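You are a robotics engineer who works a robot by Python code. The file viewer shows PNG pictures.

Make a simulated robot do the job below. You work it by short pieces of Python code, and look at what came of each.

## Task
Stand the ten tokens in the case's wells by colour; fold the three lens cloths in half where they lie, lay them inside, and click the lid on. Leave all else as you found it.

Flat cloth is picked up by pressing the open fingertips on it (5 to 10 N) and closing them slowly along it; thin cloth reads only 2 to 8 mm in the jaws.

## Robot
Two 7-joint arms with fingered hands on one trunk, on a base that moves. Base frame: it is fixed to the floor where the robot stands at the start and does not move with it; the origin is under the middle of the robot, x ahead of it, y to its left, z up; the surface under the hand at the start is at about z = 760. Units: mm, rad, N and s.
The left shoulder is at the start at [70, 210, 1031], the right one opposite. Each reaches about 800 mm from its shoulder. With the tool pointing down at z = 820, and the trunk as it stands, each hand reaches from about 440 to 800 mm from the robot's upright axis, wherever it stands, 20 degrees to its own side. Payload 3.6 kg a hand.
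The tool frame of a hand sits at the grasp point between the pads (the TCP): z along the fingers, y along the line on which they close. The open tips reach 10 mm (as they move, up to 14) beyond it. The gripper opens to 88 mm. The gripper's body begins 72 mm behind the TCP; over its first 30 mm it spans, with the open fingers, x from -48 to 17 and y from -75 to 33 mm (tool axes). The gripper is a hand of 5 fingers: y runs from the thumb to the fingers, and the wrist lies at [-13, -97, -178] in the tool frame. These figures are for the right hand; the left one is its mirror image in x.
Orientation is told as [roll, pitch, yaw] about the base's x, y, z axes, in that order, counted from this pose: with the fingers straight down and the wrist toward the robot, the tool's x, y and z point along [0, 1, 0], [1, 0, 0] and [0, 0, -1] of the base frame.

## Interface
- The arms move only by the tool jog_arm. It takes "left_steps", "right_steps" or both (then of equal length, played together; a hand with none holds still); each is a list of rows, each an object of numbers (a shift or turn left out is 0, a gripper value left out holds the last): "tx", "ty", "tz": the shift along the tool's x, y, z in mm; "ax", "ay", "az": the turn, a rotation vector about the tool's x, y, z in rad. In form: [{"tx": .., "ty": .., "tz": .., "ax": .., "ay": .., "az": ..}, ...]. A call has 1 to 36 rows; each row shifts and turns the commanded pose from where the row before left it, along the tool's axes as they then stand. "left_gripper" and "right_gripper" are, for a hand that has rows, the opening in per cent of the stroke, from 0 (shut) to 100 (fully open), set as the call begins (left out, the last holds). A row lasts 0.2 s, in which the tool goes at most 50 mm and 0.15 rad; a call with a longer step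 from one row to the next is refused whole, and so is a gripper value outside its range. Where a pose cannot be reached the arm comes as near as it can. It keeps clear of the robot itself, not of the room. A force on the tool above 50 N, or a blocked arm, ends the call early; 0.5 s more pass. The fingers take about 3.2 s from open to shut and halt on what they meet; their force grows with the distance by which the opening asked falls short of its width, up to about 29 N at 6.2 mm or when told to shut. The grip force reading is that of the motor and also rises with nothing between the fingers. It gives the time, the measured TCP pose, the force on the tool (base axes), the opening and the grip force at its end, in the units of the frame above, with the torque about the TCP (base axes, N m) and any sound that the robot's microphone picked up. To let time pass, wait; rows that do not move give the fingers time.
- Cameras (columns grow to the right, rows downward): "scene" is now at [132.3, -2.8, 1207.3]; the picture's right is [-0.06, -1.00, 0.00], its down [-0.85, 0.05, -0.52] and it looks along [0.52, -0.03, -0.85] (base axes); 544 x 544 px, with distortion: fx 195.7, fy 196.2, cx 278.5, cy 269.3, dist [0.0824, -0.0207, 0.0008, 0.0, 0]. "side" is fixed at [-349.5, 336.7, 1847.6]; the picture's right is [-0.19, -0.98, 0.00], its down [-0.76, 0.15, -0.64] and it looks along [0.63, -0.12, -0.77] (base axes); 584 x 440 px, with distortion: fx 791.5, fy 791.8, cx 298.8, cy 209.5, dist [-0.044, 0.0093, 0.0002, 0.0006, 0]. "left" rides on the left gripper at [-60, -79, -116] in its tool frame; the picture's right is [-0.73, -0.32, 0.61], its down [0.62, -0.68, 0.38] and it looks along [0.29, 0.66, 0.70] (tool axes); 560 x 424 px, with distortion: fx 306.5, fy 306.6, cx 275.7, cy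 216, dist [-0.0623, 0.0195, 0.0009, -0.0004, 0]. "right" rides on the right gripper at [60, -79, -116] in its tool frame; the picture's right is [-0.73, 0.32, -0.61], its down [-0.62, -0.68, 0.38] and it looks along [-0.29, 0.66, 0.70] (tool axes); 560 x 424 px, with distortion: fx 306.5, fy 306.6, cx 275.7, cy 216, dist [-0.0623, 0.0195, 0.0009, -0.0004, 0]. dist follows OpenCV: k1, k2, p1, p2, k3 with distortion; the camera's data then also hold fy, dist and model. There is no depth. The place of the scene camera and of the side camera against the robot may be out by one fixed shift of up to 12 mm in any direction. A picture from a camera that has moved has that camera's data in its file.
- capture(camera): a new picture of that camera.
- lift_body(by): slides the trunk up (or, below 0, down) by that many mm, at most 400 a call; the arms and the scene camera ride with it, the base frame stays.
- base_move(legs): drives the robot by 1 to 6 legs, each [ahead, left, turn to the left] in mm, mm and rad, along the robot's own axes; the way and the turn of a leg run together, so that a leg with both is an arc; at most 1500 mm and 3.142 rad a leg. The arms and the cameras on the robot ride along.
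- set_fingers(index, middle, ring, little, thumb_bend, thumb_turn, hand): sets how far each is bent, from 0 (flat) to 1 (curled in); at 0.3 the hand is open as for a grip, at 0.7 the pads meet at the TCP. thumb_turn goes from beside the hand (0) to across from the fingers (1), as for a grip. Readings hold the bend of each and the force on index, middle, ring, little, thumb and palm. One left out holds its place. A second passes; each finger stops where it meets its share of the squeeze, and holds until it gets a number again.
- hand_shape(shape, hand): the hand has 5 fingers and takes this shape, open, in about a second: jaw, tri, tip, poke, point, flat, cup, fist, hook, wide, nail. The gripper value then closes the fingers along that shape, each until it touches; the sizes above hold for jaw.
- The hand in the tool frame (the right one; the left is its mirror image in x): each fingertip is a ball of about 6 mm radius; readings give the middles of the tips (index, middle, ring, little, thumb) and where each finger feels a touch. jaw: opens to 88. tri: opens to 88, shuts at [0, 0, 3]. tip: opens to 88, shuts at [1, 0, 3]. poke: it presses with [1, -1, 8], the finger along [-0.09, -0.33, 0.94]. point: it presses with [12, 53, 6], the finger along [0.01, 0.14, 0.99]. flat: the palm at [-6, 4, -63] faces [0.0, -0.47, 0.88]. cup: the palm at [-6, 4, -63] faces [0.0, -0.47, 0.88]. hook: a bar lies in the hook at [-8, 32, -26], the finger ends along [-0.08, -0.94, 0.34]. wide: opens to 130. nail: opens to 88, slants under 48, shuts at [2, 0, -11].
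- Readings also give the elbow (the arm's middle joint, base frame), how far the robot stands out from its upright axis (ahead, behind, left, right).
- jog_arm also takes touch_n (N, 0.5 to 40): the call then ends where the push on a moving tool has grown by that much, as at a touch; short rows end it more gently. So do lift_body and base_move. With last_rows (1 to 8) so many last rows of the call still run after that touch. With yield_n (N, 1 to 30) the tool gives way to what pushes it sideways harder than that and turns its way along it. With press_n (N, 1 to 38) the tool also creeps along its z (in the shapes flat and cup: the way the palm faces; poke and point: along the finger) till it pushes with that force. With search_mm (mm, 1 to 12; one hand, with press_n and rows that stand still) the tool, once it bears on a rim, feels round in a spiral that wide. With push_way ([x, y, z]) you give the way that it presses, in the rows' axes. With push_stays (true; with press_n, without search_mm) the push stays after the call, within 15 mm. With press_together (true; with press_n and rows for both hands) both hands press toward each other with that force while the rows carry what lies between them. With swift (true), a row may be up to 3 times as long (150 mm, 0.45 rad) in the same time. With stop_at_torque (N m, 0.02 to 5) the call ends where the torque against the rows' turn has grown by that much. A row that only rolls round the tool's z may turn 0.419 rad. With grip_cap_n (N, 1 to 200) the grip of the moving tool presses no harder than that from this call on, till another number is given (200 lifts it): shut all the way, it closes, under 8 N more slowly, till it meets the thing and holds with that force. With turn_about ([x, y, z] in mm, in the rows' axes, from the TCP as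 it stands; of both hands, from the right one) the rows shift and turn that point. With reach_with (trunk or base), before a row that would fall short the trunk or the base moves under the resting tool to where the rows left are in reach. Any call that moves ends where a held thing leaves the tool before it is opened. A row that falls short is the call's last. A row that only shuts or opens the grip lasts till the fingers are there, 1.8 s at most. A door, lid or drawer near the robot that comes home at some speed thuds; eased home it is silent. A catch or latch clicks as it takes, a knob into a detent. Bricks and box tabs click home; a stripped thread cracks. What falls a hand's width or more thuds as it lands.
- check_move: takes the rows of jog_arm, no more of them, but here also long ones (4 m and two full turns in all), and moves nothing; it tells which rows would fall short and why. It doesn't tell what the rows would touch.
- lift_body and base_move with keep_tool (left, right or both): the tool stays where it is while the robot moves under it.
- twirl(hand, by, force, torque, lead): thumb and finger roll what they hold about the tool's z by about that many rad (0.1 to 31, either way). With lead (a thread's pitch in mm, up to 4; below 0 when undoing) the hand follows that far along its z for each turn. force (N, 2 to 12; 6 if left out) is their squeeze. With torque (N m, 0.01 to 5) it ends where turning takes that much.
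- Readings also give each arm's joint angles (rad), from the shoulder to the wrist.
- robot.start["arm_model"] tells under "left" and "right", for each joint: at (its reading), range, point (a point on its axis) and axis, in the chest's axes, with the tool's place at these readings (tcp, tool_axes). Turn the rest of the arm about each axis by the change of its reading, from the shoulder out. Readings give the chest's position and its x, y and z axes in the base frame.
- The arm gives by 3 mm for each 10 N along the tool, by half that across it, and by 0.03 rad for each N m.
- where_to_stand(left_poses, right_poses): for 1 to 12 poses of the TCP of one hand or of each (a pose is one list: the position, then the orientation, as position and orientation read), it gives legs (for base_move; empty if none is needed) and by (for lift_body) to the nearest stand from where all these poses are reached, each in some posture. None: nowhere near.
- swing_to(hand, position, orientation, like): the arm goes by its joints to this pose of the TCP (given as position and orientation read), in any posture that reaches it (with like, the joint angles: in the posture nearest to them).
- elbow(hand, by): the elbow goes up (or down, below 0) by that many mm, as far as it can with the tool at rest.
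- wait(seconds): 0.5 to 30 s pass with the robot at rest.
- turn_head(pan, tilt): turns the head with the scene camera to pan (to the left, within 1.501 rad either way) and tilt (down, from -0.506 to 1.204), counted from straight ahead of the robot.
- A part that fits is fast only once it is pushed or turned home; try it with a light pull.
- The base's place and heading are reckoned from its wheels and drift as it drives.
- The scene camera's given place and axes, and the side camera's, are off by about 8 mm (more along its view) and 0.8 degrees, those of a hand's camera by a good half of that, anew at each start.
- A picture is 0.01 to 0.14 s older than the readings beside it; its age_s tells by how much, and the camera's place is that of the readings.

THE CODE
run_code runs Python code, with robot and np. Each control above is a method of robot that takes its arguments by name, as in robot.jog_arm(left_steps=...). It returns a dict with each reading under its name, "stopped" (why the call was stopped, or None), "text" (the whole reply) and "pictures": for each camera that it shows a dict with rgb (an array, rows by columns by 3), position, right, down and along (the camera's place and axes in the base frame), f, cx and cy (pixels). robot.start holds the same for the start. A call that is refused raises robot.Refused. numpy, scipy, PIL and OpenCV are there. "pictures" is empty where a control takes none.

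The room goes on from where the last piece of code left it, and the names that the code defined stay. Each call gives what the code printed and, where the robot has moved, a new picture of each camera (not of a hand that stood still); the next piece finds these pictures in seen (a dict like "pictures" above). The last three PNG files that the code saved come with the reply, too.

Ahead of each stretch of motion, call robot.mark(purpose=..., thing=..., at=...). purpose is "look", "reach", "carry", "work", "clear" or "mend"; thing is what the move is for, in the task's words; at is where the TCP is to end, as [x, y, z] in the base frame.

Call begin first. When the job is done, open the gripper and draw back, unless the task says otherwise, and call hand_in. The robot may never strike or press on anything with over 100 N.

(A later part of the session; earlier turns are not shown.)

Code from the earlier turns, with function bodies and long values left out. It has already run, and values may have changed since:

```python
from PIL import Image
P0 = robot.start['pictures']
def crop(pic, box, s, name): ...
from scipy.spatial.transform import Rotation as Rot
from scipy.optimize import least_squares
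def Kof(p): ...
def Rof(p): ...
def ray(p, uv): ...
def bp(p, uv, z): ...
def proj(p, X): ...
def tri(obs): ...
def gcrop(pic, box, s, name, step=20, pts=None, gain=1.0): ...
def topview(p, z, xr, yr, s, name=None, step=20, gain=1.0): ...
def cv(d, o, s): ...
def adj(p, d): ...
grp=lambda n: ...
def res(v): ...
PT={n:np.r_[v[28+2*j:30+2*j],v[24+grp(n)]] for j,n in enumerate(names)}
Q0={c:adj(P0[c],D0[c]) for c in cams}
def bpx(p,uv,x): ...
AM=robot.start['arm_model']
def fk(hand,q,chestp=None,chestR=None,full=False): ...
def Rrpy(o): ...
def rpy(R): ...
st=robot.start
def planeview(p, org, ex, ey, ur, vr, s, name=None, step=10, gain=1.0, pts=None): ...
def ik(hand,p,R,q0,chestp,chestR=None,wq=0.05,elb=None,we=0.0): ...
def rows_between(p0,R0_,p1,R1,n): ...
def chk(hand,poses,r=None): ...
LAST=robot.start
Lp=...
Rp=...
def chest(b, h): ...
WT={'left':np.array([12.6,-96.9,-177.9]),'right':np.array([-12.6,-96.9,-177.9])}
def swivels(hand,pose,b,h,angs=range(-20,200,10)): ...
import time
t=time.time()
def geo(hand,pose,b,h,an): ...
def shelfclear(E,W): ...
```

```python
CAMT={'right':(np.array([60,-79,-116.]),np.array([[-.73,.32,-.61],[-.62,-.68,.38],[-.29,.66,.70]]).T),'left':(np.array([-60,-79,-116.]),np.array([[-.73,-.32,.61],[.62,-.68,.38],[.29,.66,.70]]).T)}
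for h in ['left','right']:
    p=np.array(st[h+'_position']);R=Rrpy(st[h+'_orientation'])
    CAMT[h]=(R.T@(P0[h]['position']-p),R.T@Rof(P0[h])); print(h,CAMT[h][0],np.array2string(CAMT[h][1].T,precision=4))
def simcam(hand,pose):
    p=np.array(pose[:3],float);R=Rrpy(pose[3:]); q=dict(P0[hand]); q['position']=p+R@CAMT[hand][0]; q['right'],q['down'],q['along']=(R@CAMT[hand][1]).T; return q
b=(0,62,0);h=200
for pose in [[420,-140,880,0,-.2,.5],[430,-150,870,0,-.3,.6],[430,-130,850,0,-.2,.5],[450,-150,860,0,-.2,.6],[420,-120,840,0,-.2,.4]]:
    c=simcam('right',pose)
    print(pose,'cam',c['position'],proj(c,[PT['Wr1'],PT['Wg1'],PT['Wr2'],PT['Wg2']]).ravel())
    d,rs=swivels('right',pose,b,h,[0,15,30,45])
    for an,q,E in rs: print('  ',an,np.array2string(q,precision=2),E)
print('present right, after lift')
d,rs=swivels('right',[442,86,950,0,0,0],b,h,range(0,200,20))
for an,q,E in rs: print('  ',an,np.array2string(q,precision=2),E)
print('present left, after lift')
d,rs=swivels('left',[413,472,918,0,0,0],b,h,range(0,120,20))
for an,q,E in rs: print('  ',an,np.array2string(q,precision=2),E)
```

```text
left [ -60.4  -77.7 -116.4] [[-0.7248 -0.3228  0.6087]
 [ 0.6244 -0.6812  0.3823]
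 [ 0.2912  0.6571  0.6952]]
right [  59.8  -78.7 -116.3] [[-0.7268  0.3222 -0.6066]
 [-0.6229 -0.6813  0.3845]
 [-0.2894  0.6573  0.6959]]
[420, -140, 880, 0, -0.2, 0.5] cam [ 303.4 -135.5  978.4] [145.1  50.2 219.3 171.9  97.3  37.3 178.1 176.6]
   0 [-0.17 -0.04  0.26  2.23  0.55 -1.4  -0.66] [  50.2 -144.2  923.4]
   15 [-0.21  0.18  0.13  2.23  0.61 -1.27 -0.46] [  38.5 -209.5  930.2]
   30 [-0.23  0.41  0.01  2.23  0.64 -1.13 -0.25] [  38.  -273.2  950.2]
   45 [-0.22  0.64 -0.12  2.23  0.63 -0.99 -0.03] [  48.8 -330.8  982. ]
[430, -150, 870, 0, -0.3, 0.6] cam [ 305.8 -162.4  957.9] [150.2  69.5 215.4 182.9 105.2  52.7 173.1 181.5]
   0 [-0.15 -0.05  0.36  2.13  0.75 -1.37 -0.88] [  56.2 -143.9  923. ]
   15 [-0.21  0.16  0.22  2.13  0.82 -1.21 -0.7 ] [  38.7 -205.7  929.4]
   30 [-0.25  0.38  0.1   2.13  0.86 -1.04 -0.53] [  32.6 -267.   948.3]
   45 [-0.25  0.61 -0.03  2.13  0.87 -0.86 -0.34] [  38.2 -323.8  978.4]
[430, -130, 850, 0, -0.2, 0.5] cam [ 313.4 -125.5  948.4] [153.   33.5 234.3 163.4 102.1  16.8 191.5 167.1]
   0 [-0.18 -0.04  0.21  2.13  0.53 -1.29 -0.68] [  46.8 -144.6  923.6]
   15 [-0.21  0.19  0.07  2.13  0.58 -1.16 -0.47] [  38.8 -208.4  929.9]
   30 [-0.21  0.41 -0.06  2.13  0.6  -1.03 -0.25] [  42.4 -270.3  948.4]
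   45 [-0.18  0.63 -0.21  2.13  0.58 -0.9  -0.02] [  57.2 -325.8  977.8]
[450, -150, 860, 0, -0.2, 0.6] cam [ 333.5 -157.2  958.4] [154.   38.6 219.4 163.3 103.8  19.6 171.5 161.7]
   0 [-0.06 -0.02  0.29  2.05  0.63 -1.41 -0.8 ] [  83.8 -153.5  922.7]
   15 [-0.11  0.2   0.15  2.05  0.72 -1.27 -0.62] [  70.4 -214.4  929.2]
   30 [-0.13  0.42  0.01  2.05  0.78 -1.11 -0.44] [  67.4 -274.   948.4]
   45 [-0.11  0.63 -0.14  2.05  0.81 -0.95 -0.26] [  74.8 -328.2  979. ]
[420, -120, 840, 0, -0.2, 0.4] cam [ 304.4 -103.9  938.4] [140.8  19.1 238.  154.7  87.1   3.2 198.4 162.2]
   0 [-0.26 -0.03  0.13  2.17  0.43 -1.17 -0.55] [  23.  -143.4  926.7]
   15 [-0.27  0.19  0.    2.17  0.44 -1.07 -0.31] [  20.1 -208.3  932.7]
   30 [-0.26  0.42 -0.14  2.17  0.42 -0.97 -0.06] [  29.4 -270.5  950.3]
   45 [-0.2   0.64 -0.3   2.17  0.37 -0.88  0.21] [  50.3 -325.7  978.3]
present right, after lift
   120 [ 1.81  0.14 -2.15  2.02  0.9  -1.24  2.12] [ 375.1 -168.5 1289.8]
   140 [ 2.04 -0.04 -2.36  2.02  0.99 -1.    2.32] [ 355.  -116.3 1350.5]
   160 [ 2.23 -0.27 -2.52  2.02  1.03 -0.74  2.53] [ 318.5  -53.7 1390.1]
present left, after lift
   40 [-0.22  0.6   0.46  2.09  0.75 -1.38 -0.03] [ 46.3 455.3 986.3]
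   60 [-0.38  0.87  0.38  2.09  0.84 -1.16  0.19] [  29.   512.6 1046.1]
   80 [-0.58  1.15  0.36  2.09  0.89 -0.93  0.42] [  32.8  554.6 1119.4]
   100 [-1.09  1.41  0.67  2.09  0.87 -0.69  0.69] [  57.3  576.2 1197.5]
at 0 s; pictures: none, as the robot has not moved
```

```python
def swingpath(hand,qa,qb,b,h,n=11):
    cp,C=chest(b,h)
    for t in np.linspace(0,1,n):
        p,R,P,A=fk(hand,np.array(qa)*(1-t)+np.array(qb)*t,cp,C,True)
        print('  %.1f tcp'%t,p,'rpy',np.array2string(rpy(R),precision=2),'wrist',P[5],'elbow',P[3],'cam',p+R@CAMT[hand][0])
qb=[-0.21,0.19,0.07,2.13,0.58,-1.16,-0.47]
swingpath('right',[2.04,-0.04,-2.36,2.02,0.99,-1.,2.32],qb,(0,62,0),200)
print()
swingpath('right',[1.81,0.14,-2.15,2.02,0.9,-1.24,2.12],qb,(0,62,0),200)
print()
swingpath('right',st['right_joint angles'],qb,(0,62,0),200)
```

```text
0.0 tcp [445.9  83.6 951.3] rpy [ 0.   -0.01 -0.01] wrist [ 347.4   72.1 1128.4] elbow [ 355.  -117.7 1351. ] cam [ 367.   144.3 1067. ]
  0.1 tcp [361.9 165.1 939.5] rpy [0.11 0.14 0.33] wrist [ 304.6  112.1 1126.8] elbow [ 373.9 -120.3 1290.6] cam [ 289.5  190.1 1071.6]
  0.2 tcp [298.4 228.4 965.4] rpy [0.29 0.15 0.62] wrist [ 277.3  136.6 1145.2] elbow [ 380.2 -124.3 1228.4] cam [ 236.5  214.3 1104.2]
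  0.3 tcp [ 268.3  270.3 1012.8] rpy [0.44 0.04 0.83] wrist [ 271.3  144.  1171.5] elbow [ 374.  -130.  1166.6] cam [ 215.5  218.9 1146.4]
  0.4 tcp [ 275.7  288.2 1062.3] rpy [ 0.55 -0.13  0.91] wrist [ 286.3  133.7 1193.3] elbow [ 355.3 -137.4 1107.4] cam [ 224.6  207.2 1181. ]
  0.5 tcp [ 315.2  280.2 1095.6] rpy [ 0.6  -0.3   0.89] wrist [ 315.8  106.2 1200.1] elbow [ 324.9 -146.5 1052.8] cam [ 255.5  181.8 1196. ]
  0.6 tcp [ 373.2  245.  1099.4] rpy [ 0.6  -0.43  0.79] wrist [ 349.1   63.2 1186.2] elbow [ 283.3 -157.2 1005.3] cam [ 296.5  144.4 1184.8]
  0.7 tcp [ 431.1  183.1 1068.1] rpy [ 0.54 -0.49  0.67] wrist [ 374.6    7.2 1151.9] elbow [ 231.8 -169.1  967.1] cam [ 334.3   95.  1146.8]
  0.8 tcp [ 469.2   96.7 1005.8] rpy [ 0.41 -0.47  0.58] wrist [ 381.8  -58.5 1103. ] elbow [ 172.2 -182.1  940.5] cam [ 356.3   33.4 1086.8]
  0.9 tcp [471.5  -9.8 926.1] rpy [ 0.22 -0.37  0.52] wrist [ 364.7 -130.  1049.8] elbow [ 107.  -195.8  927.7] cam [ 351.6  -40.6 1015.4]
  1.0 tcp [ 430.5 -129.7  849. ] rpy [-0.  -0.2  0.5] wrist [ 322.5 -203.2 1004.2] elbow [  39.4 -209.7  930.1] cam [ 314.  -125.3  947.5]

  0.0 tcp [442.6  85.6 948.6] rpy [ 0.  0. -0.] wrist [ 346.    73.  1126.6] elbow [ 375.3 -169.1 1288.5] cam [ 364.3  145.5 1065.1]
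  0.1 tcp [385.1 152.7 949.6] rpy [0.11 0.11 0.27] wrist [ 319.5  101.3 1134.6] elbow [ 380.8 -167.6 1232.4] cam [ 310.   180.3 1079.6]
  0.2 tcp [345.3 202.7 972.4] rpy [0.25 0.11 0.52] wrist [ 306.3  115.5 1151.4] elbow [ 376.1 -167.5 1176.8] cam [ 275.8  196.5 1108.1]
  0.3 tcp [ 329.4  233.4 1005.6] rpy [0.38 0.03 0.68] wrist [ 307.9  115.2 1169.2] elbow [ 361.4 -168.8 1123.2] cam [ 264.2  195.9 1138.5]
  0.4 tcp [ 338.3  243.2 1036.9] rpy [ 0.47 -0.09  0.77] wrist [ 322.3  100.4 1180.2] elbow [ 337.1 -171.5 1073. ] cam [ 272.7  181.  1159.9]
  0.5 tcp [ 367.2  231.3 1055. ] rpy [ 0.51 -0.22  0.77] wrist [ 344.2   72.  1178.6] elbow [ 303.9 -175.6 1027.8] cam [ 294.8  154.1 1165. ]
  0.6 tcp [ 406.9  197.1 1051.7] rpy [ 0.51 -0.33  0.72] wrist [ 366.3   31.5 1161.7] elbow [ 262.3 -180.8  989.2] cam [ 322.2  116.9 1150.2]
  0.7 tcp [ 445.   141.4 1024.1] rpy [ 0.46 -0.39  0.64] wrist [ 380.6  -19.  1130.4] elbow [ 213.5 -187.1  958.7] cam [ 345.8   70.1 1115.6]
  0.8 tcp [468.3  66.  974.5] rpy [ 0.35 -0.39  0.57] wrist [ 380.5  -76.9 1088.8] elbow [ 158.9 -194.2  937.9] cam [ 356.9   13.9 1065. ]
  0.9 tcp [465.7 -26.  911.8] rpy [ 0.19 -0.33  0.53] wrist [ 361.5 -139.3 1043.9] elbow [ 100.1 -201.8  928. ] cam [ 347.9  -51.6 1005.5]
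  1.0 tcp [ 430.5 -129.7  849. ] rpy [-0.  -0.2  0.5] wrist [ 322.5 -203.2 1004.2] elbow [  39.4 -209.7  930.1] cam [ 314.  -125.3  947.5]

  0.0 tcp [ 443.8   85.1 1152. ] rpy [ 0. -0. -0.] wrist [ 346.2   71.9 1329.5] elbow [ 295.4 -194.5 1439.5] cam [ 364.8  144.6 1268.3]
  0.1 tcp [ 400.8  140.1 1123.4] rpy [0.05 0.09 0.36] wrist [ 332.4   92.  1308.3] elbow [ 338.9 -191.3 1381.2] cam [ 318.3  167.2 1248.9]
  0.2 tcp [ 364.3  183.1 1118.1] rpy [0.16 0.08 0.67] wrist [ 324.2   99.7 1298.7] elbow [ 367.1 -189.3 1314.5] cam [ 285.1  172.4 1248.2]
  0.3 tcp [ 344.7  212.  1129.4] rpy [ 0.27 -0.03  0.89] wrist [ 326.7   94.9 1294.2] elbow [ 378.7 -188.5 1242.9] cam [ 271.9  164.2 1254.8]
  0.4 tcp [ 348.3  224.  1146.1] rpy [ 0.35 -0.2   1.  ] wrist [ 340.6   77.7 1286.5] elbow [ 372.9 -188.9 1170.4] cam [ 278.7  146.3 1257.5]
  0.5 tcp [ 374.9  216.8 1154.5] rpy [ 0.39 -0.37  1.01] wrist [ 362.4   49.3 1268.3] elbow [ 349.8 -190.5 1100.9] cam [ 300.8  121.  1247.4]
  0.6 tcp [ 417.   188.3 1141.9] rpy [ 0.4  -0.5   0.92] wrist [ 384.9   10.8 1234.9] elbow [ 310.4 -193.  1038.6] cam [ 330.3   89.1 1218.9]
  0.7 tcp [ 460.7  137.5 1100.3] rpy [ 0.38 -0.55  0.79] wrist [ 399.2  -35.9 1185.9] elbow [ 256.4 -196.4  987.1] cam [ 357.    49.7 1169.9]
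  0.8 tcp [ 487.9   65.4 1029.6] rpy [ 0.31 -0.52  0.66] wrist [ 396.9  -88.7 1125.2] elbow [ 190.7 -200.4  950.2] cam [ 370.     1.4 1102.5]
  0.9 tcp [481.4 -25.4 939.6] rpy [ 0.17 -0.4   0.56] wrist [ 371.8 -145.3 1061.1] elbow [ 116.8 -204.9  930.5] cam [ 358.2  -57.  1024. ]
  1.0 tcp [ 430.5 -129.7  849. ] rpy [-0.  -0.2  0.5] wrist [ 322.5 -203.2 1004.2] elbow [  39.4 -209.7  930.1] cam [ 314.  -125.3  947.5]
at 0 s; pictures: none, as the robot has not moved
```

```python
robot.mark(purpose='look', thing='wall beside the right arm', at=list(map(float,LAST['right_position'])))
r=robot.turn_head(pan=-1.15,tilt=0.1)
print(r['text']); LAST=r
Pw=r['pictures'].get('scene') or robot.capture(camera='scene')['pictures']['scene']
gcrop(Pw,(0,0,544,544),2,'a.png',40,gain=1.4)
```

```text
time_s: 1.7
left_position: [413.2, 411.6, 918.2]
left_orientation: [-0.002, 0.003, -0.002]
left_contact_force: [-0.2, 0.0, 0.1]
left_wrist_torque: [0.01, -0.01, 0.0]
left_gripper_width: 87.8
left_finger_force: 0.0
left_shape: jaw
left_bend: [0.3, 0.3, 0.3, 0.3, 0.3, 0.97]
left_finger forces: [0.0, 0.1, 0.0, 0.1, 0.1, 0.1]
left_fingertips: [[-5.4, 49.1, 2.2], [8.6, 49.7, 2.8], [23.1, 49.8, -0.1], [36.0, 47.9, -15.9], [0.2, -50.4, 0.9]]
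left_joint angles: [-0.922, 1.389, 1.234, 2.169, 1.379, -1.297, 0.442]
left_elbow: [53.0, 517.0, 1006.0]
right_position: [441.7, 26.4, 950.1]
right_orientation: [0.0, 0.004, -0.002]
right_contact_force: [0.2, 0.0, -0.1]
right_wrist_torque: [0.0, 0.03, 0.0]
right_gripper_width: 87.8
right_finger_force: 0.1
right_shape: jaw
right_bend: [0.3, 0.3, 0.3, 0.3, 0.3, 0.97]
right_finger forces: [0.0, 0.0, 0.1, 0.1, 0.1, 0.1]
right_fingertips: [[4.8, 49.0, 2.2], [-8.7, 50.2, 3.2], [-23.4, 50.2, 0.2], [-35.9, 48.4, -16.2], [-0.9, -50.7, 1.4]]
right_joint angles: [2.363, 0.229, -1.998, 2.026, 1.529, -1.155, 1.778]
right_elbow: [293.0, -254.0, 1239.0]
trunk travel left (down, up): [-567.0, 373.0]
robot x, y, heading: [-3.2, 2.0, 0.001]
stands out: [510.0, 270.0, 580.0, 320.0]
chest position: [2.0, 1.6, 1030.6]
chest axes: [[1.0, 0.0, -0.0019], [0.0, 1.0, -0.0015], [0.0019, 0.0015, 1.0]]
head pan, tilt: [-1.148, 0.099]
at 2 s; pictures: scene, side, a.png
```

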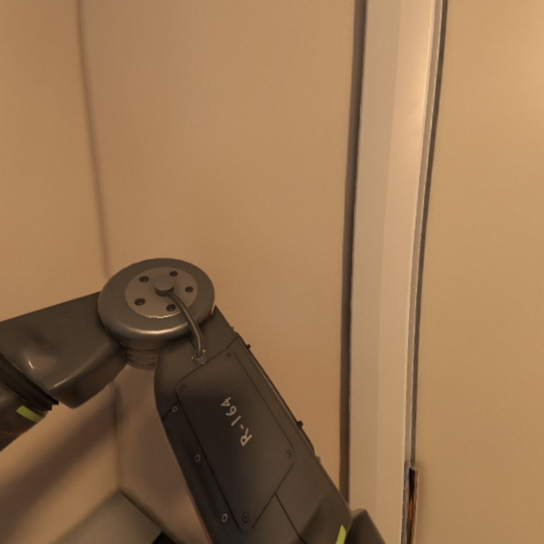

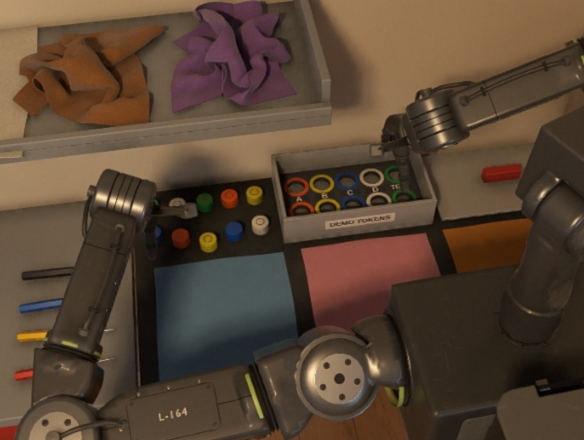

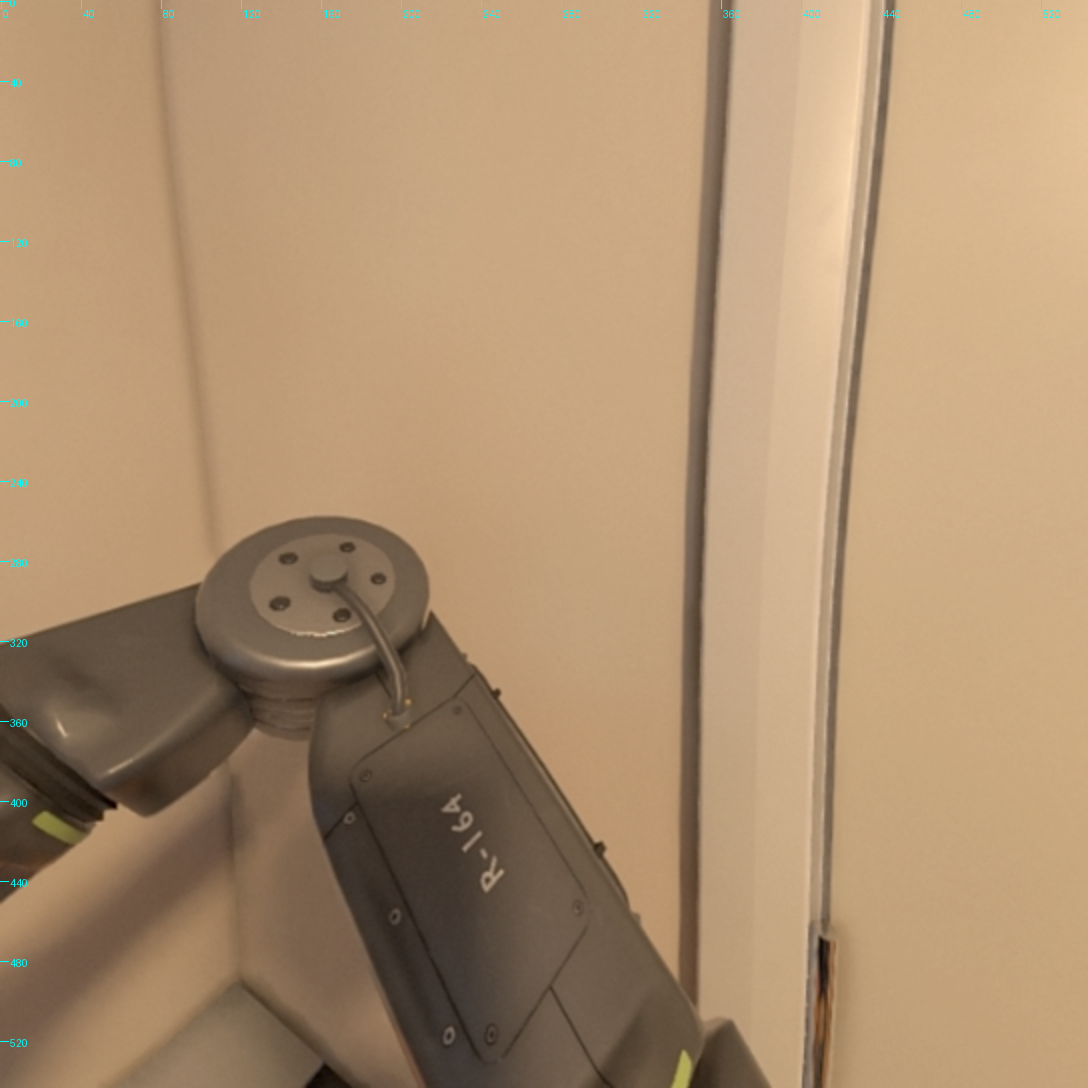

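```python
Pside1=seen['side']; Pwall=Pw
LOG=[]
def brief(r,hands=('left',)):
    global LAST
    LAST=r
    s='t %.1f stopped=%s'%(r['time_s'],r['stopped'])
    for h in hands:
        s+='\n %s p %s o %s F %s T %s w %.1f gf %.1f ff %s\n   q %s elb %s'%(h,r[h+'_position'],r[h+'_orientation'],r[h+'_contact_force'],r[h+'_wrist_torque'],r[h+'_gripper_width'],r[h+'_finger_force'],r[h+'_finger forces'],r[h+'_joint angles'],r[h+'_elbow'])
    known=('time_s','left_','right_','trunk travel','robot x','stands out','chest ','head pan')
    extra=[l for l in r['text'].split('\n') if not l.startswith(known)]
    if extra: s+='\n  '+' | '.join(extra)
    print(s)
robot.mark(purpose='reach', thing='tokens', at=[413.,412.,918.])
r=robot.lift_body(by=215,keep_tool='left'); brief(r,('left','right')); print(r['chest position'],r['robot x, y, heading'])
r=robot.turn_head(pan=0.3,tilt=1.0)
r=robot.hand_shape(shape='tri',hand='left'); brief(r); print(r['left_fingertips'],r['left_bend'])
```

```text
t 5.4 stopped=None
 left p [413.0, 411.3, 917.6] o [-0.002, 0.003, -0.002] F [0.4, 0.5, 0.3] T [-0.06, 0.07, -0.08] w 87.8 gf 0.0 ff [0.0, 0.0, 0.1, 0.1, 0.1, 0.0]
   q [-1.154, 1.464, 0.665, 2.065, 0.806, -0.63, 0.778] elb [66.0, 517.0, 1219.0]
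 right p [442.0, 26.2, 1164.2] o [0.0, 0.002, -0.002] F [-0.3, -0.1, 0.1] T [0.0, -0.03, 0.0] w 87.8 gf 0.0 ff [0.1, 0.1, 0.0, 0.1, 0.0, 0.1]
   q [2.361, 0.229, -1.998, 2.03, 1.525, -1.155, 1.782] elb [293.0, -254.0, 1454.0]
[2.4, 1.8, 1246.0] [-3.2, 2.0, 0.001]
t 8.3 stopped=None
 left p [413.1, 411.3, 918.1] o [-0.002, 0.003, -0.002] F [0.5, 0.4, 0.4] T [-0.04, 0.07, -0.08] w 86.4 gf 0.0 ff [0.0, 0.0, 0.1, 0.1, 0.1, 0.0]
   q [-1.154, 1.464, 0.668, 2.066, 0.808, -0.632, 0.777] elb [66.0, 517.0, 1219.0]
[[-6.7, 49.1, 1.5], [7.8, 50.1, 2.8], [20.8, -7.1, -44.3], [30.6, -8.4, -46.8], [0.2, -50.4, 0.9]] [0.31, 0.3, 0.94, 0.92, 0.3, 0.97]
at 8 s; pictures: scene, right, side
```

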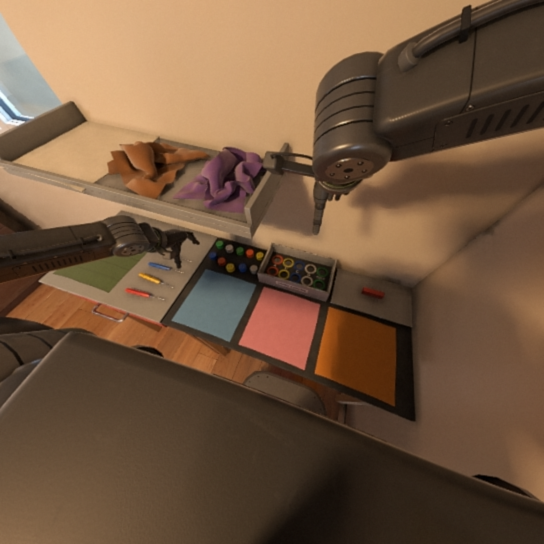

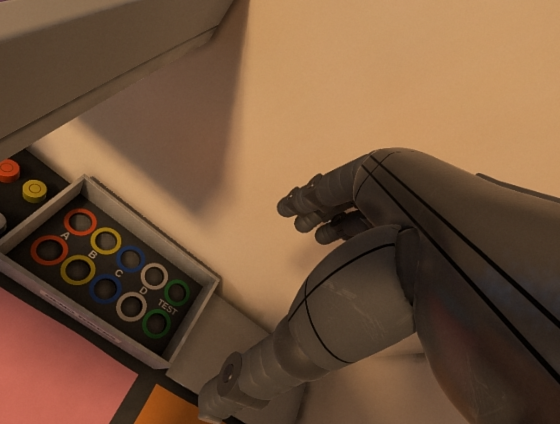

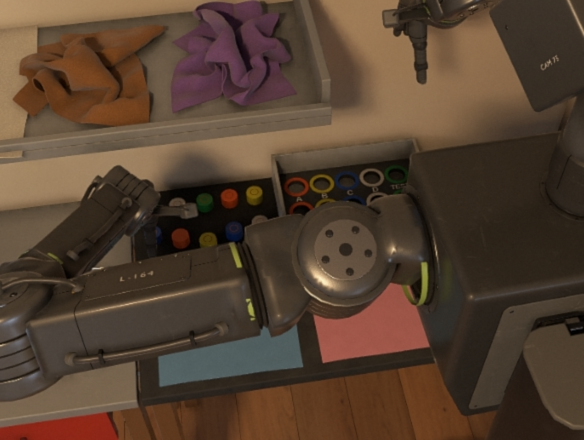

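```python
P1=dict(seen); S1=LAST
r=robot.elbow(hand='left',by=-210); brief(r)
VIEWS=[]
def snap(cam='left',r=None):
    global LAST
    c=robot.capture(camera=cam); p=c['pictures'][cam]
    return p
c=robot.capture(camera='left'); print(c.keys()); print(c['text'])
pl=c['pictures']['left']; gcrop(pl,(0,0,560,424),2.4,'a.png',gain=1.5)
```

```text
t 10.2 stopped=None
 left p [413.4, 411.7, 918.2] o [-0.003, 0.002, -0.004] F [0.4, 0.8, 0.1] T [-0.1, 0.03, -0.1] w 86.4 gf 0.0 ff [0.0, 0.0, 0.1, 0.0, 0.1, 0.0]
   q [-0.264, 0.668, 0.407, 2.065, 0.763, -1.29, 0.019] elb [35.0, 410.0, 1013.0]
dict_keys(['stopped', 'text', 'taken', 'pictures'])
taken
at 10 s; pictures: scene, side, a.png
```

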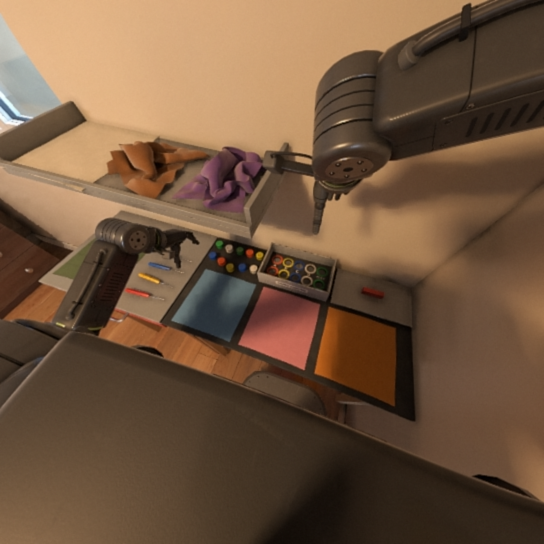

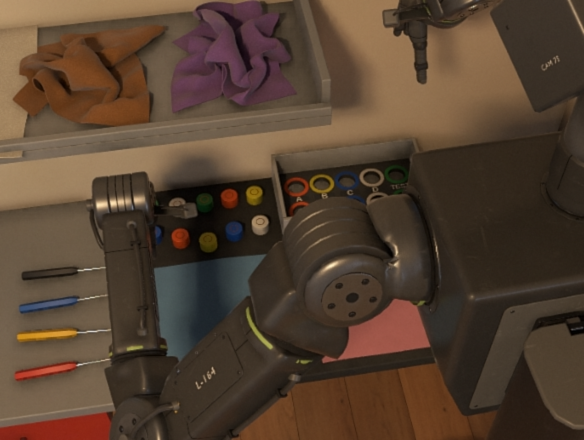

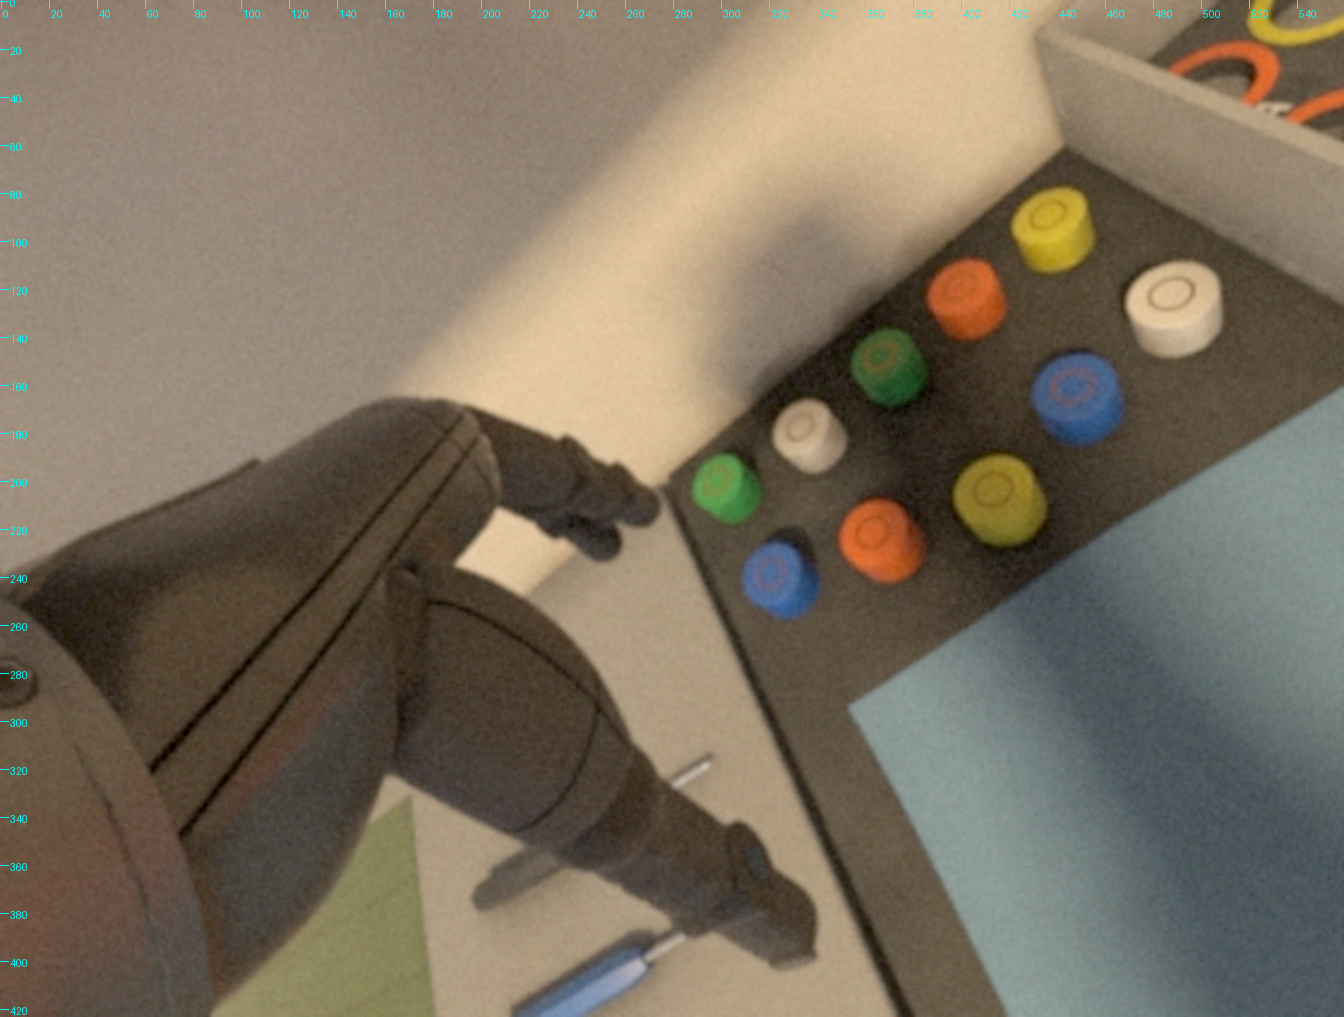

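```python
from scipy.spatial.transform import Slerp
CMD={}
def meas(h,r=None):
    r=r or LAST; return np.array(r[h+'_position'],float),Rrpy(r[h+'_orientation'])
def cur(h): return CMD[h] if h in CMD else meas(h)
def dense(p0,R0_,wps,rad=25):
    # polyline through wps with rounded corners; returns positions, rotations
    P=[np.array(p0,float)]+[np.array(w[:3],float) for w in wps]
    Rs=[R0_]
    for w in wps: Rs.append(Rrpy(w[3:6]) if len(w)>=6 else Rs[-1])
    sl=Slerp(np.arange(len(P)),Rot.from_matrix(np.array(Rs)))
    L=[max(np.linalg.norm(P[i+1]-P[i]),1e-6) for i in range(len(P)-1)]
    lin=lambda u:(lambda i:P[i]+(u-i)*(P[i+1]-P[i]))(min(int(u),len(P)-2))
    U=np.linspace(0,len(P)-1,200*(len(P)-1)+1); X=np.array([lin(u) for u in U])
    for i in range(1,len(P)-1):
        rr=rad[i-1] if np.ndim(rad) else rad
        if rr<=0: continue
        a=min(rr/L[i-1],.5); b=min(rr/L[i],.5); A=lin(i-a); B=lin(i+b)
        m=(U>=i-a)&(U<=i+b); t=np.where(U[m]<i,.5*(U[m]-i+a)/a,.5+.5*(U[m]-i)/b)[:,None]
        X[m]=(1-t)**2*A+2*t*(1-t)*P[i]+t**2*B
    return U,X,sl(U)
def prof(total,vmax,v0,v1,acc):
    # row lengths with gentle start and end
    n=1
    while True:
        i=np.arange(n); v=np.minimum(np.minimum(v0+acc*i,v1+acc*(n-1-i)),vmax)
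        if v.sum()>=total: return np.cumsum(v)/v.sum()
        n+=1
def plan(hw,vmax=42,v0=14,v1=10,acc=12,rad=25):
    D={h:dense(*cur(h),w,rad) for h,w in hw.items()}
    ds=None
    for h,(U,X,Rs) in D.items():
        d=np.maximum(np.linalg.norm(np.diff(X,axis=0),axis=1),(Rs[:-1].inv()*Rs[1:]).magnitude()*330)
        ds=d if ds is None else np.maximum(ds,d)
    s=np.r_[0,np.cumsum(ds+1e-9)]; fr=prof(s[-1],vmax,v0,v1,acc); out={}; end={}
    for h,(U,X,Rs) in D.items():
        u=np.interp(fr*s[-1],s,U); u[-1]=U[-1]; Xi=np.stack([np.interp(u,U,X[:,k]) for k in range(3)],1); Ri=Slerp(U,Rs)(np.clip(u,0,U[-1])).as_matrix()
        p,R=cur(h); rows=[]
        for x,Rn in zip(Xi,Ri):
            rows+=rows_between(p,R,x,Rn,1); p,R=x,Rn
        out[h]=rows; end[h]=(p,R)
    return out,end
def go(left=None,right=None,lg=None,rg=None,vmax=42,v0=14,v1=10,acc=12,rad=25,hold=0,quiet=False,dry=False,**kw):
    global LAST
    hw={h:w for h,w in (('left',left),('right',right)) if w is not None}
    rows,end=plan(hw,vmax,v0,v1,acc,rad)
    a={h+'_steps':rows[h]+[{'tx':0.}]*hold for h in rows}
    if dry: print(len(list(rows.values())[0]),'rows',robot.check_move(**a)['text']); return
    if lg is not None: a['left_gripper']=float(lg)
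    if rg is not None: a['right_gripper']=float(rg)
    r=robot.jog_arm(**a,**kw); LAST=r
    for h in hw:
        if r['stopped'] or 'press_n' in kw: CMD.pop(h,None)
        else: CMD[h]=end[h]
    if not quiet or r['stopped']: brief(r,tuple(hw))
    return r
def grip(lg=None,rg=None,n=1,quiet=False,**kw):
    global LAST
    a={}
    for h,g in (('left',lg),('right',rg)):
        if g is not None: a[h+'_steps']=[{'tx':0.}]*n; a[h+'_gripper']=float(g)
    r=robot.jog_arm(**a,**kw); LAST=r
    if not quiet or r['stopped']: brief(r,tuple(h for h,g in (('left',lg),('right',rg)) if g is not None))
    return r
def keep(tag,cam='left',r=None):
    r=r or LAST; p=robot.capture(camera=cam)['pictures'][cam]
    v=dict(tag=tag,cam=cam,pic=p,pose=meas(cam,r) if cam in('left','right') else None,tips=np.array(r[cam+'_fingertips']) if cam in('left','right') else None)
    VIEWS.append(v); return v
VIEWS.append(dict(tag='start',cam='left',pic=pl,pose=meas('left'),tips=np.array(LAST['left_fingertips'])))
robot.mark(purpose='reach', thing='yellow token', at=[479.,333.,778.])
go(left=[[430,392,880,0,0,0],[479,333,812,0,0,0]],lg=56)
v=keep('pre_y2'); print(v['tips'],LAST['left_bend'])
gcrop(v['pic'],(0,0,560,424),2.4,'a.png',gain=1.5,pts=proj(v['pic'],np.r_[v['tips']@v['pose'][1].T+v['pose'][0],[PT[k] for k in ['y2','b2','w2','r1','y1','g2']]]))
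```

```text
t 12.7 stopped=None
 left p [478.1, 332.5, 813.1] o [-0.002, 0.002, -0.004] F [0.6, 0.7, 0.4] T [-0.07, 0.11, -0.07] w 48.2 gf 0.0 ff [0.0, 0.0, 0.1, 0.0, 0.0, 0.0]
   q [-0.044, 0.506, 0.003, 1.778, 0.445, -1.068, 0.108] elb [88.0, 359.0, 977.0]
  left joints allow a turn about the tool's z of: [2.618, -1.222]
[[ -7.1  31.4   3. ]
 [  7.4  29.6   2.7]
 [ 20.2  -5.8 -46.7]
 [ 30.9  -7.4 -51.8]
 [ -0.2 -31.4   2.3]] [0.47, 0.48, 0.95, 0.96, 0.5, 1.0]
at 13 s; pictures: scene, left, side, a.png
```

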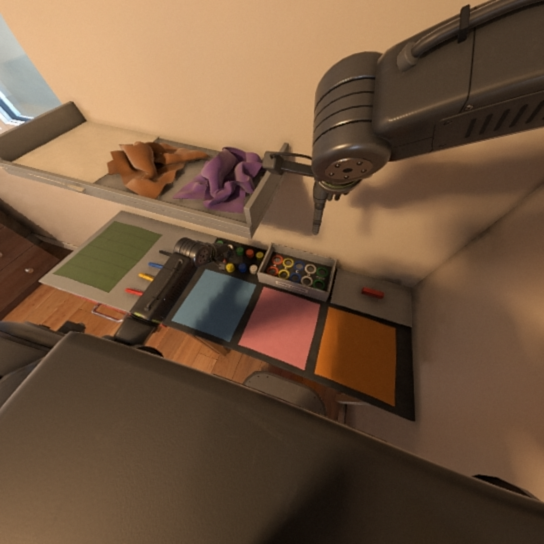

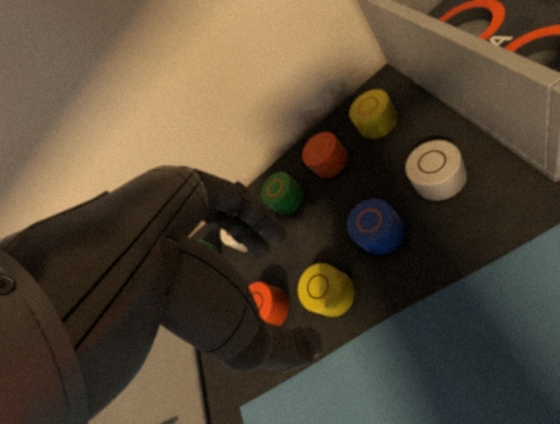

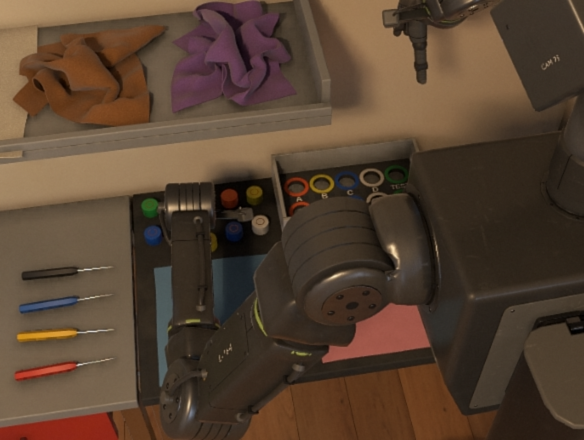

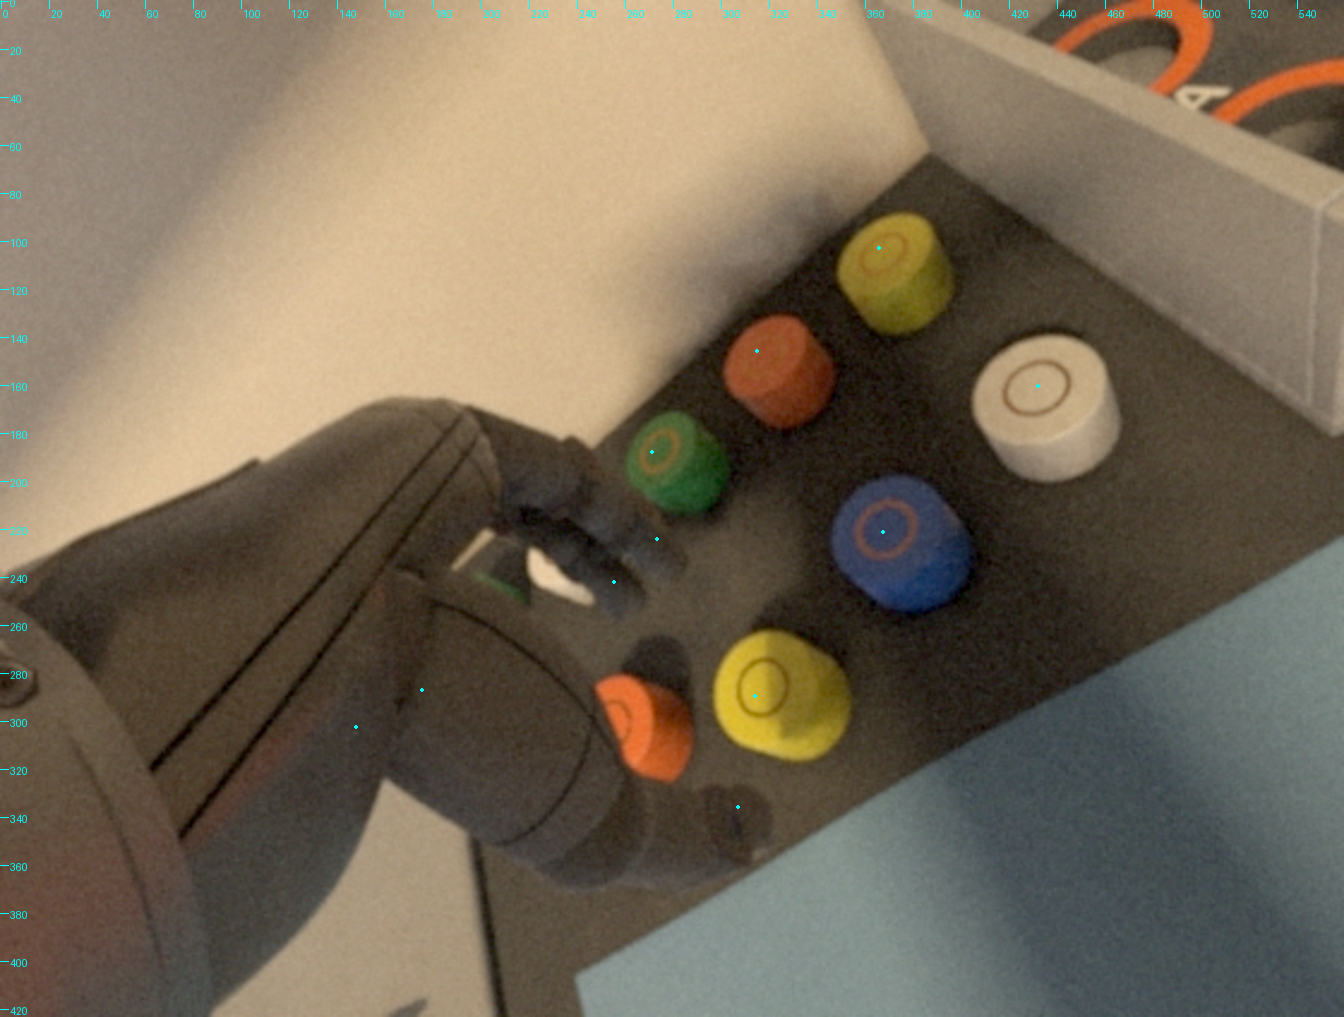

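```python
from scipy.ndimage import map_coordinates, gaussian_filter
def smp(img,uv):
    return np.stack([map_coordinates(img[...,k],[uv[...,1],uv[...,0]],order=1,mode='nearest') for k in range(3)],-1)
def fimg(p,sg=.6): return gaussian_filter(p['rgb'].astype(float),(sg,sg,0))
def circ(c,r,n=48,R=None):
    a=np.linspace(0,2*np.pi,n,endpoint=False); d=np.stack([r*np.cos(a),r*np.sin(a),0*a],1)
    return np.array(c)+(d if R is None else d@R.T)
def fit_ring(p,c,r,w,rng=6,R=None,img=None,mask=None):
    # ring of radius r (mm) against its neighbourhood r+-w ; returns pixel of the centre and score
    img=fimg(p) if img is None else img
    A,B,C=[proj(p,circ(c,x,R=R)) for x in (r-w,r,r+w)]; c0=proj(p,c)
    def sc(d):
        a,b,cc=smp(img,A+d),smp(img,B+d),smp(img,C+d)
        u=b-a; v=b-cc; m=(u+v).mean(0); m/=np.linalg.norm(m)+1e-9
        s=np.minimum(u@m,v@m)
        if mask is not None: s=s[mask]
        return np.sqrt(np.maximum(s,0)+1).mean()**2
    best=max(((sc(np.array([dx,dy])),dx,dy) for dx in np.arange(-rng,rng+.1,1) for dy in np.arange(-rng,rng+.1,1)))
    d=np.array(best[1:])
    for stp in (.5,.25,.12):
        best=max(((sc(d+stp*np.array([i,j])),*(d+stp*np.array([i,j]))) for i in(-1,0,1) for j in(-1,0,1))); d=np.array(best[1:])
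    return c0+d,best[0]
TOK=['g1','w1','g2','r1','y1','b1','r2','y2','b2','w2']; WEL=['W'+c+i for i in '12' for c in 'rybwg']
pv=VIEWS[-1]['pic']
for rr in (6.5,7,7.5,8,8.5): print(rr,[round(fit_ring(pv,PT[k],rr,2.2,4)[1],1) for k in ['y2','b2','w2','g2']])
for rr,w in ((18,4.5),(18.5,4.5),(19,4.5),(19.5,4.5),(20,4.5)): print(rr,[round(fit_ring(Q0['right'],PT[k],rr,w,2)[1],1) for k in ['Wy1','Wy2','Ww1','Ww2']])
topview(Q0['right'],777,(440,620),(-70,220),5,'a.png',10,1.3)
topview(pv,779,(440,620),(190,400),6,'b.png',10,1.5)
```

```text
6.5 [np.float64(49.2), np.float64(33.8), np.float64(75.2), np.float64(21.9)]
7 [np.float64(42.5), np.float64(27.2), np.float64(60.8), np.float64(17.3)]
7.5 [np.float64(18.8), np.float64(10.2), np.float64(20.3), np.float64(7.3)]
8 [np.float64(12.0), np.float64(7.3), np.float64(14.3), np.float64(5.6)]
8.5 [np.float64(9.0), np.float64(5.9), np.float64(11.7), np.float64(4.7)]
18 [np.float64(124.1), np.float64(110.2), np.float64(148.7), np.float64(132.3)]
18.5 [np.float64(136.5), np.float64(122.3), np.float64(169.4), np.float64(148.6)]
19 [np.float64(135.4), np.float64(122.7), np.float64(172.1), np.float64(150.6)]
19.5 [np.float64(116.9), np.float64(109.6), np.float64(146.6), np.float64(135.0)]
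20 [np.float64(83.2), np.float64(78.4), np.float64(101.8), np.float64(98.7)]
at 13 s; pictures: a.png, b.png
```

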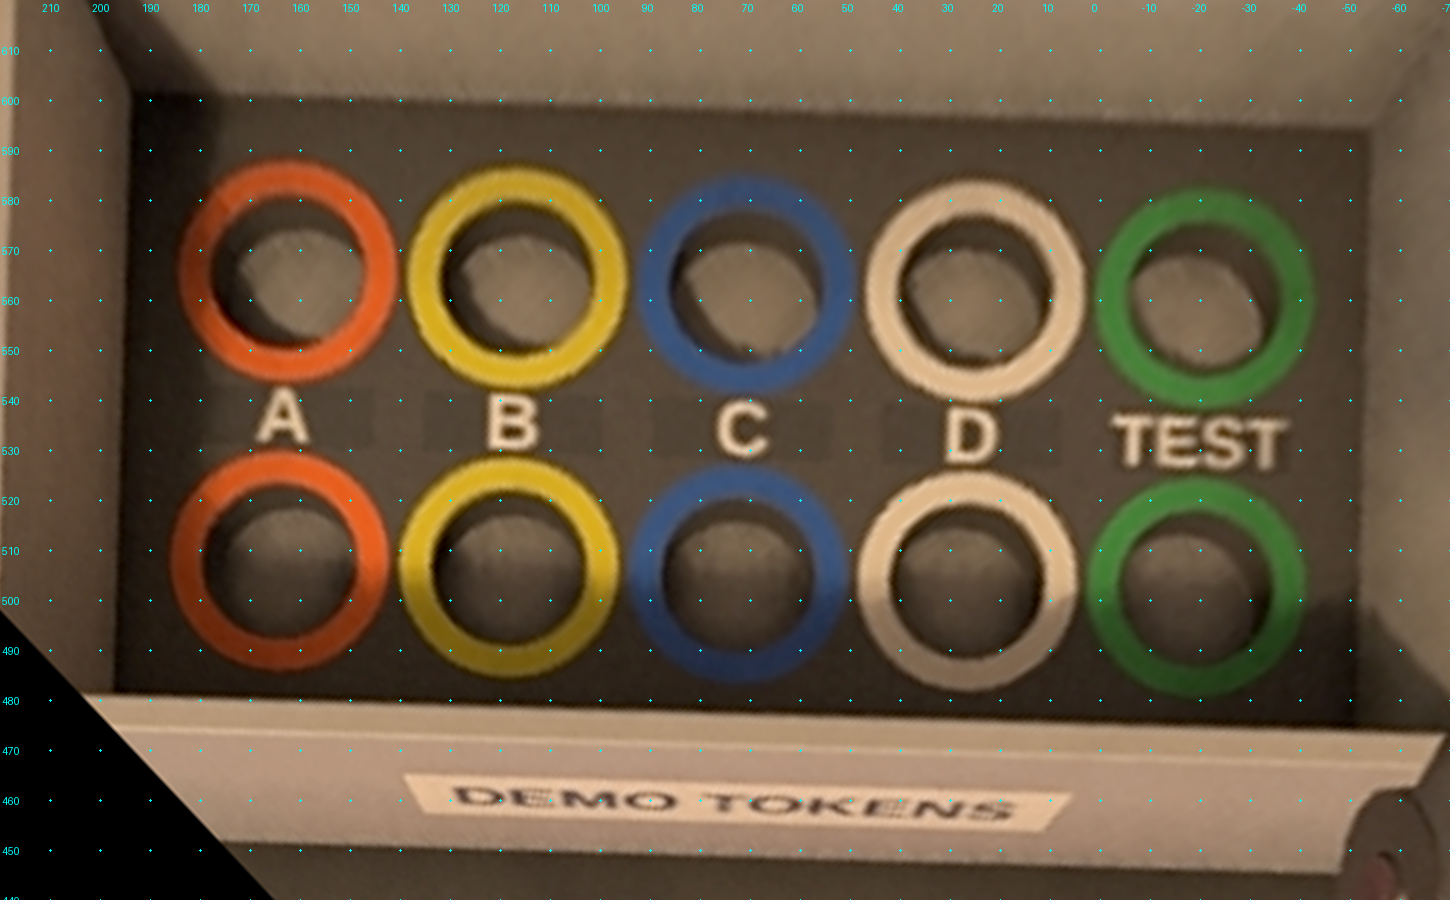

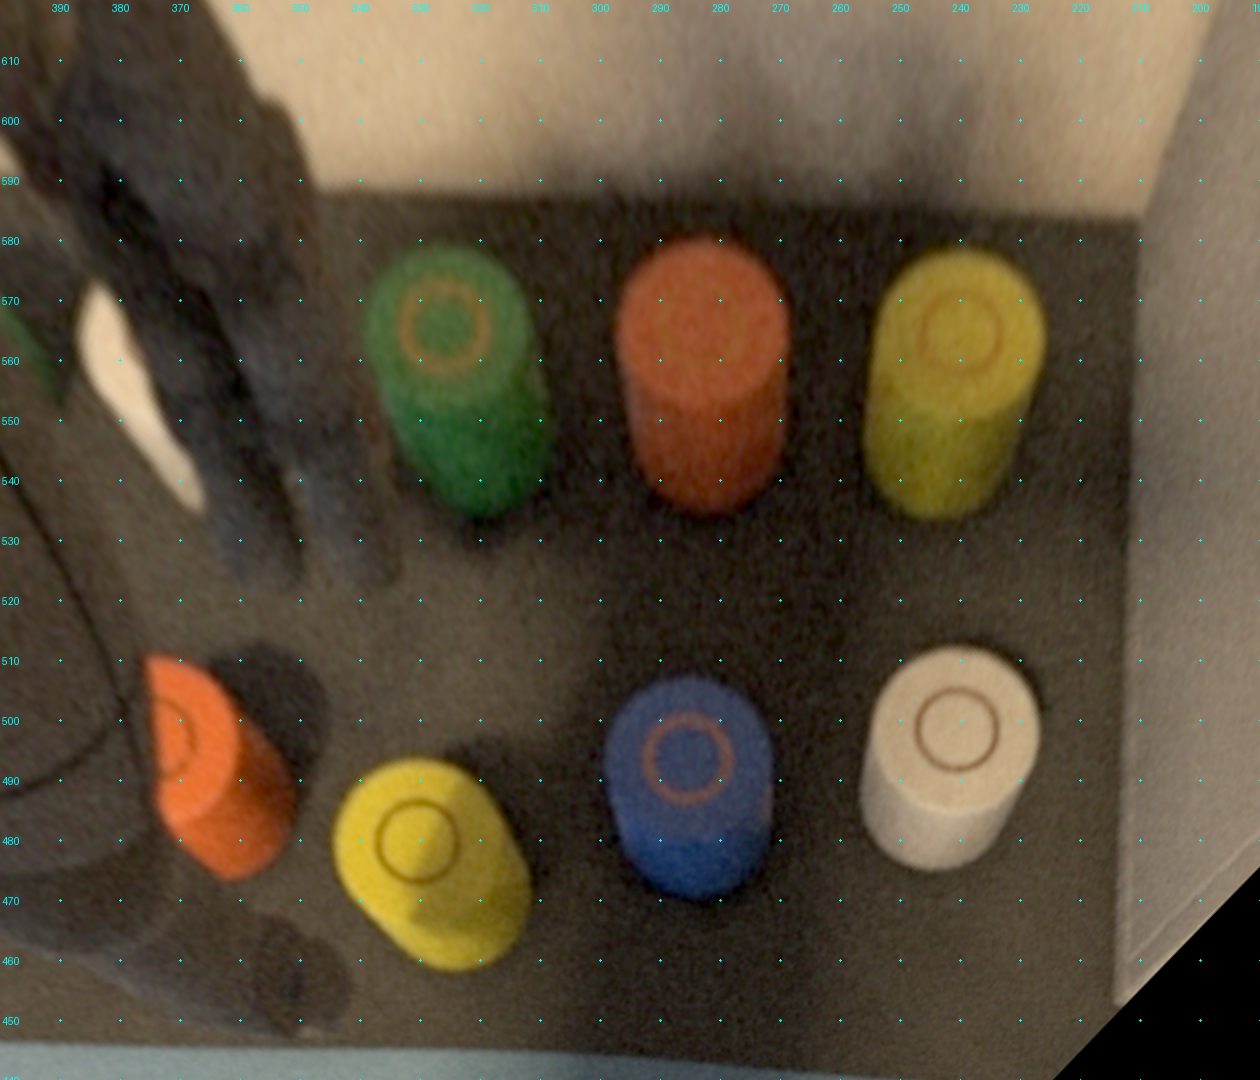

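```python
a=gcrop(pv,(220,190,340,380),6,None,10,gain=2.2,pts=proj(pv,VIEWS[-1]['tips']@VIEWS[-1]['pose'][1].T+VIEWS[-1]['pose'][0]))
b=gcrop(pl,(220,180,350,420),4.75,None,10,gain=2.0,pts=proj(pl,VIEWS[0]['tips']@VIEWS[0]['pose'][1].T+VIEWS[0]['pose'][0]))
im=Image.new('RGB',(a.width+b.width,a.height)); im.paste(a,(0,0)); im.paste(b,(a.width,0)); im.save('a.png')
gcrop(P1['right'],(0,150,240,400),5.5,'b.png',10,gain=1.4)
```

```text
at 13 s; pictures: a.png, b.png
```

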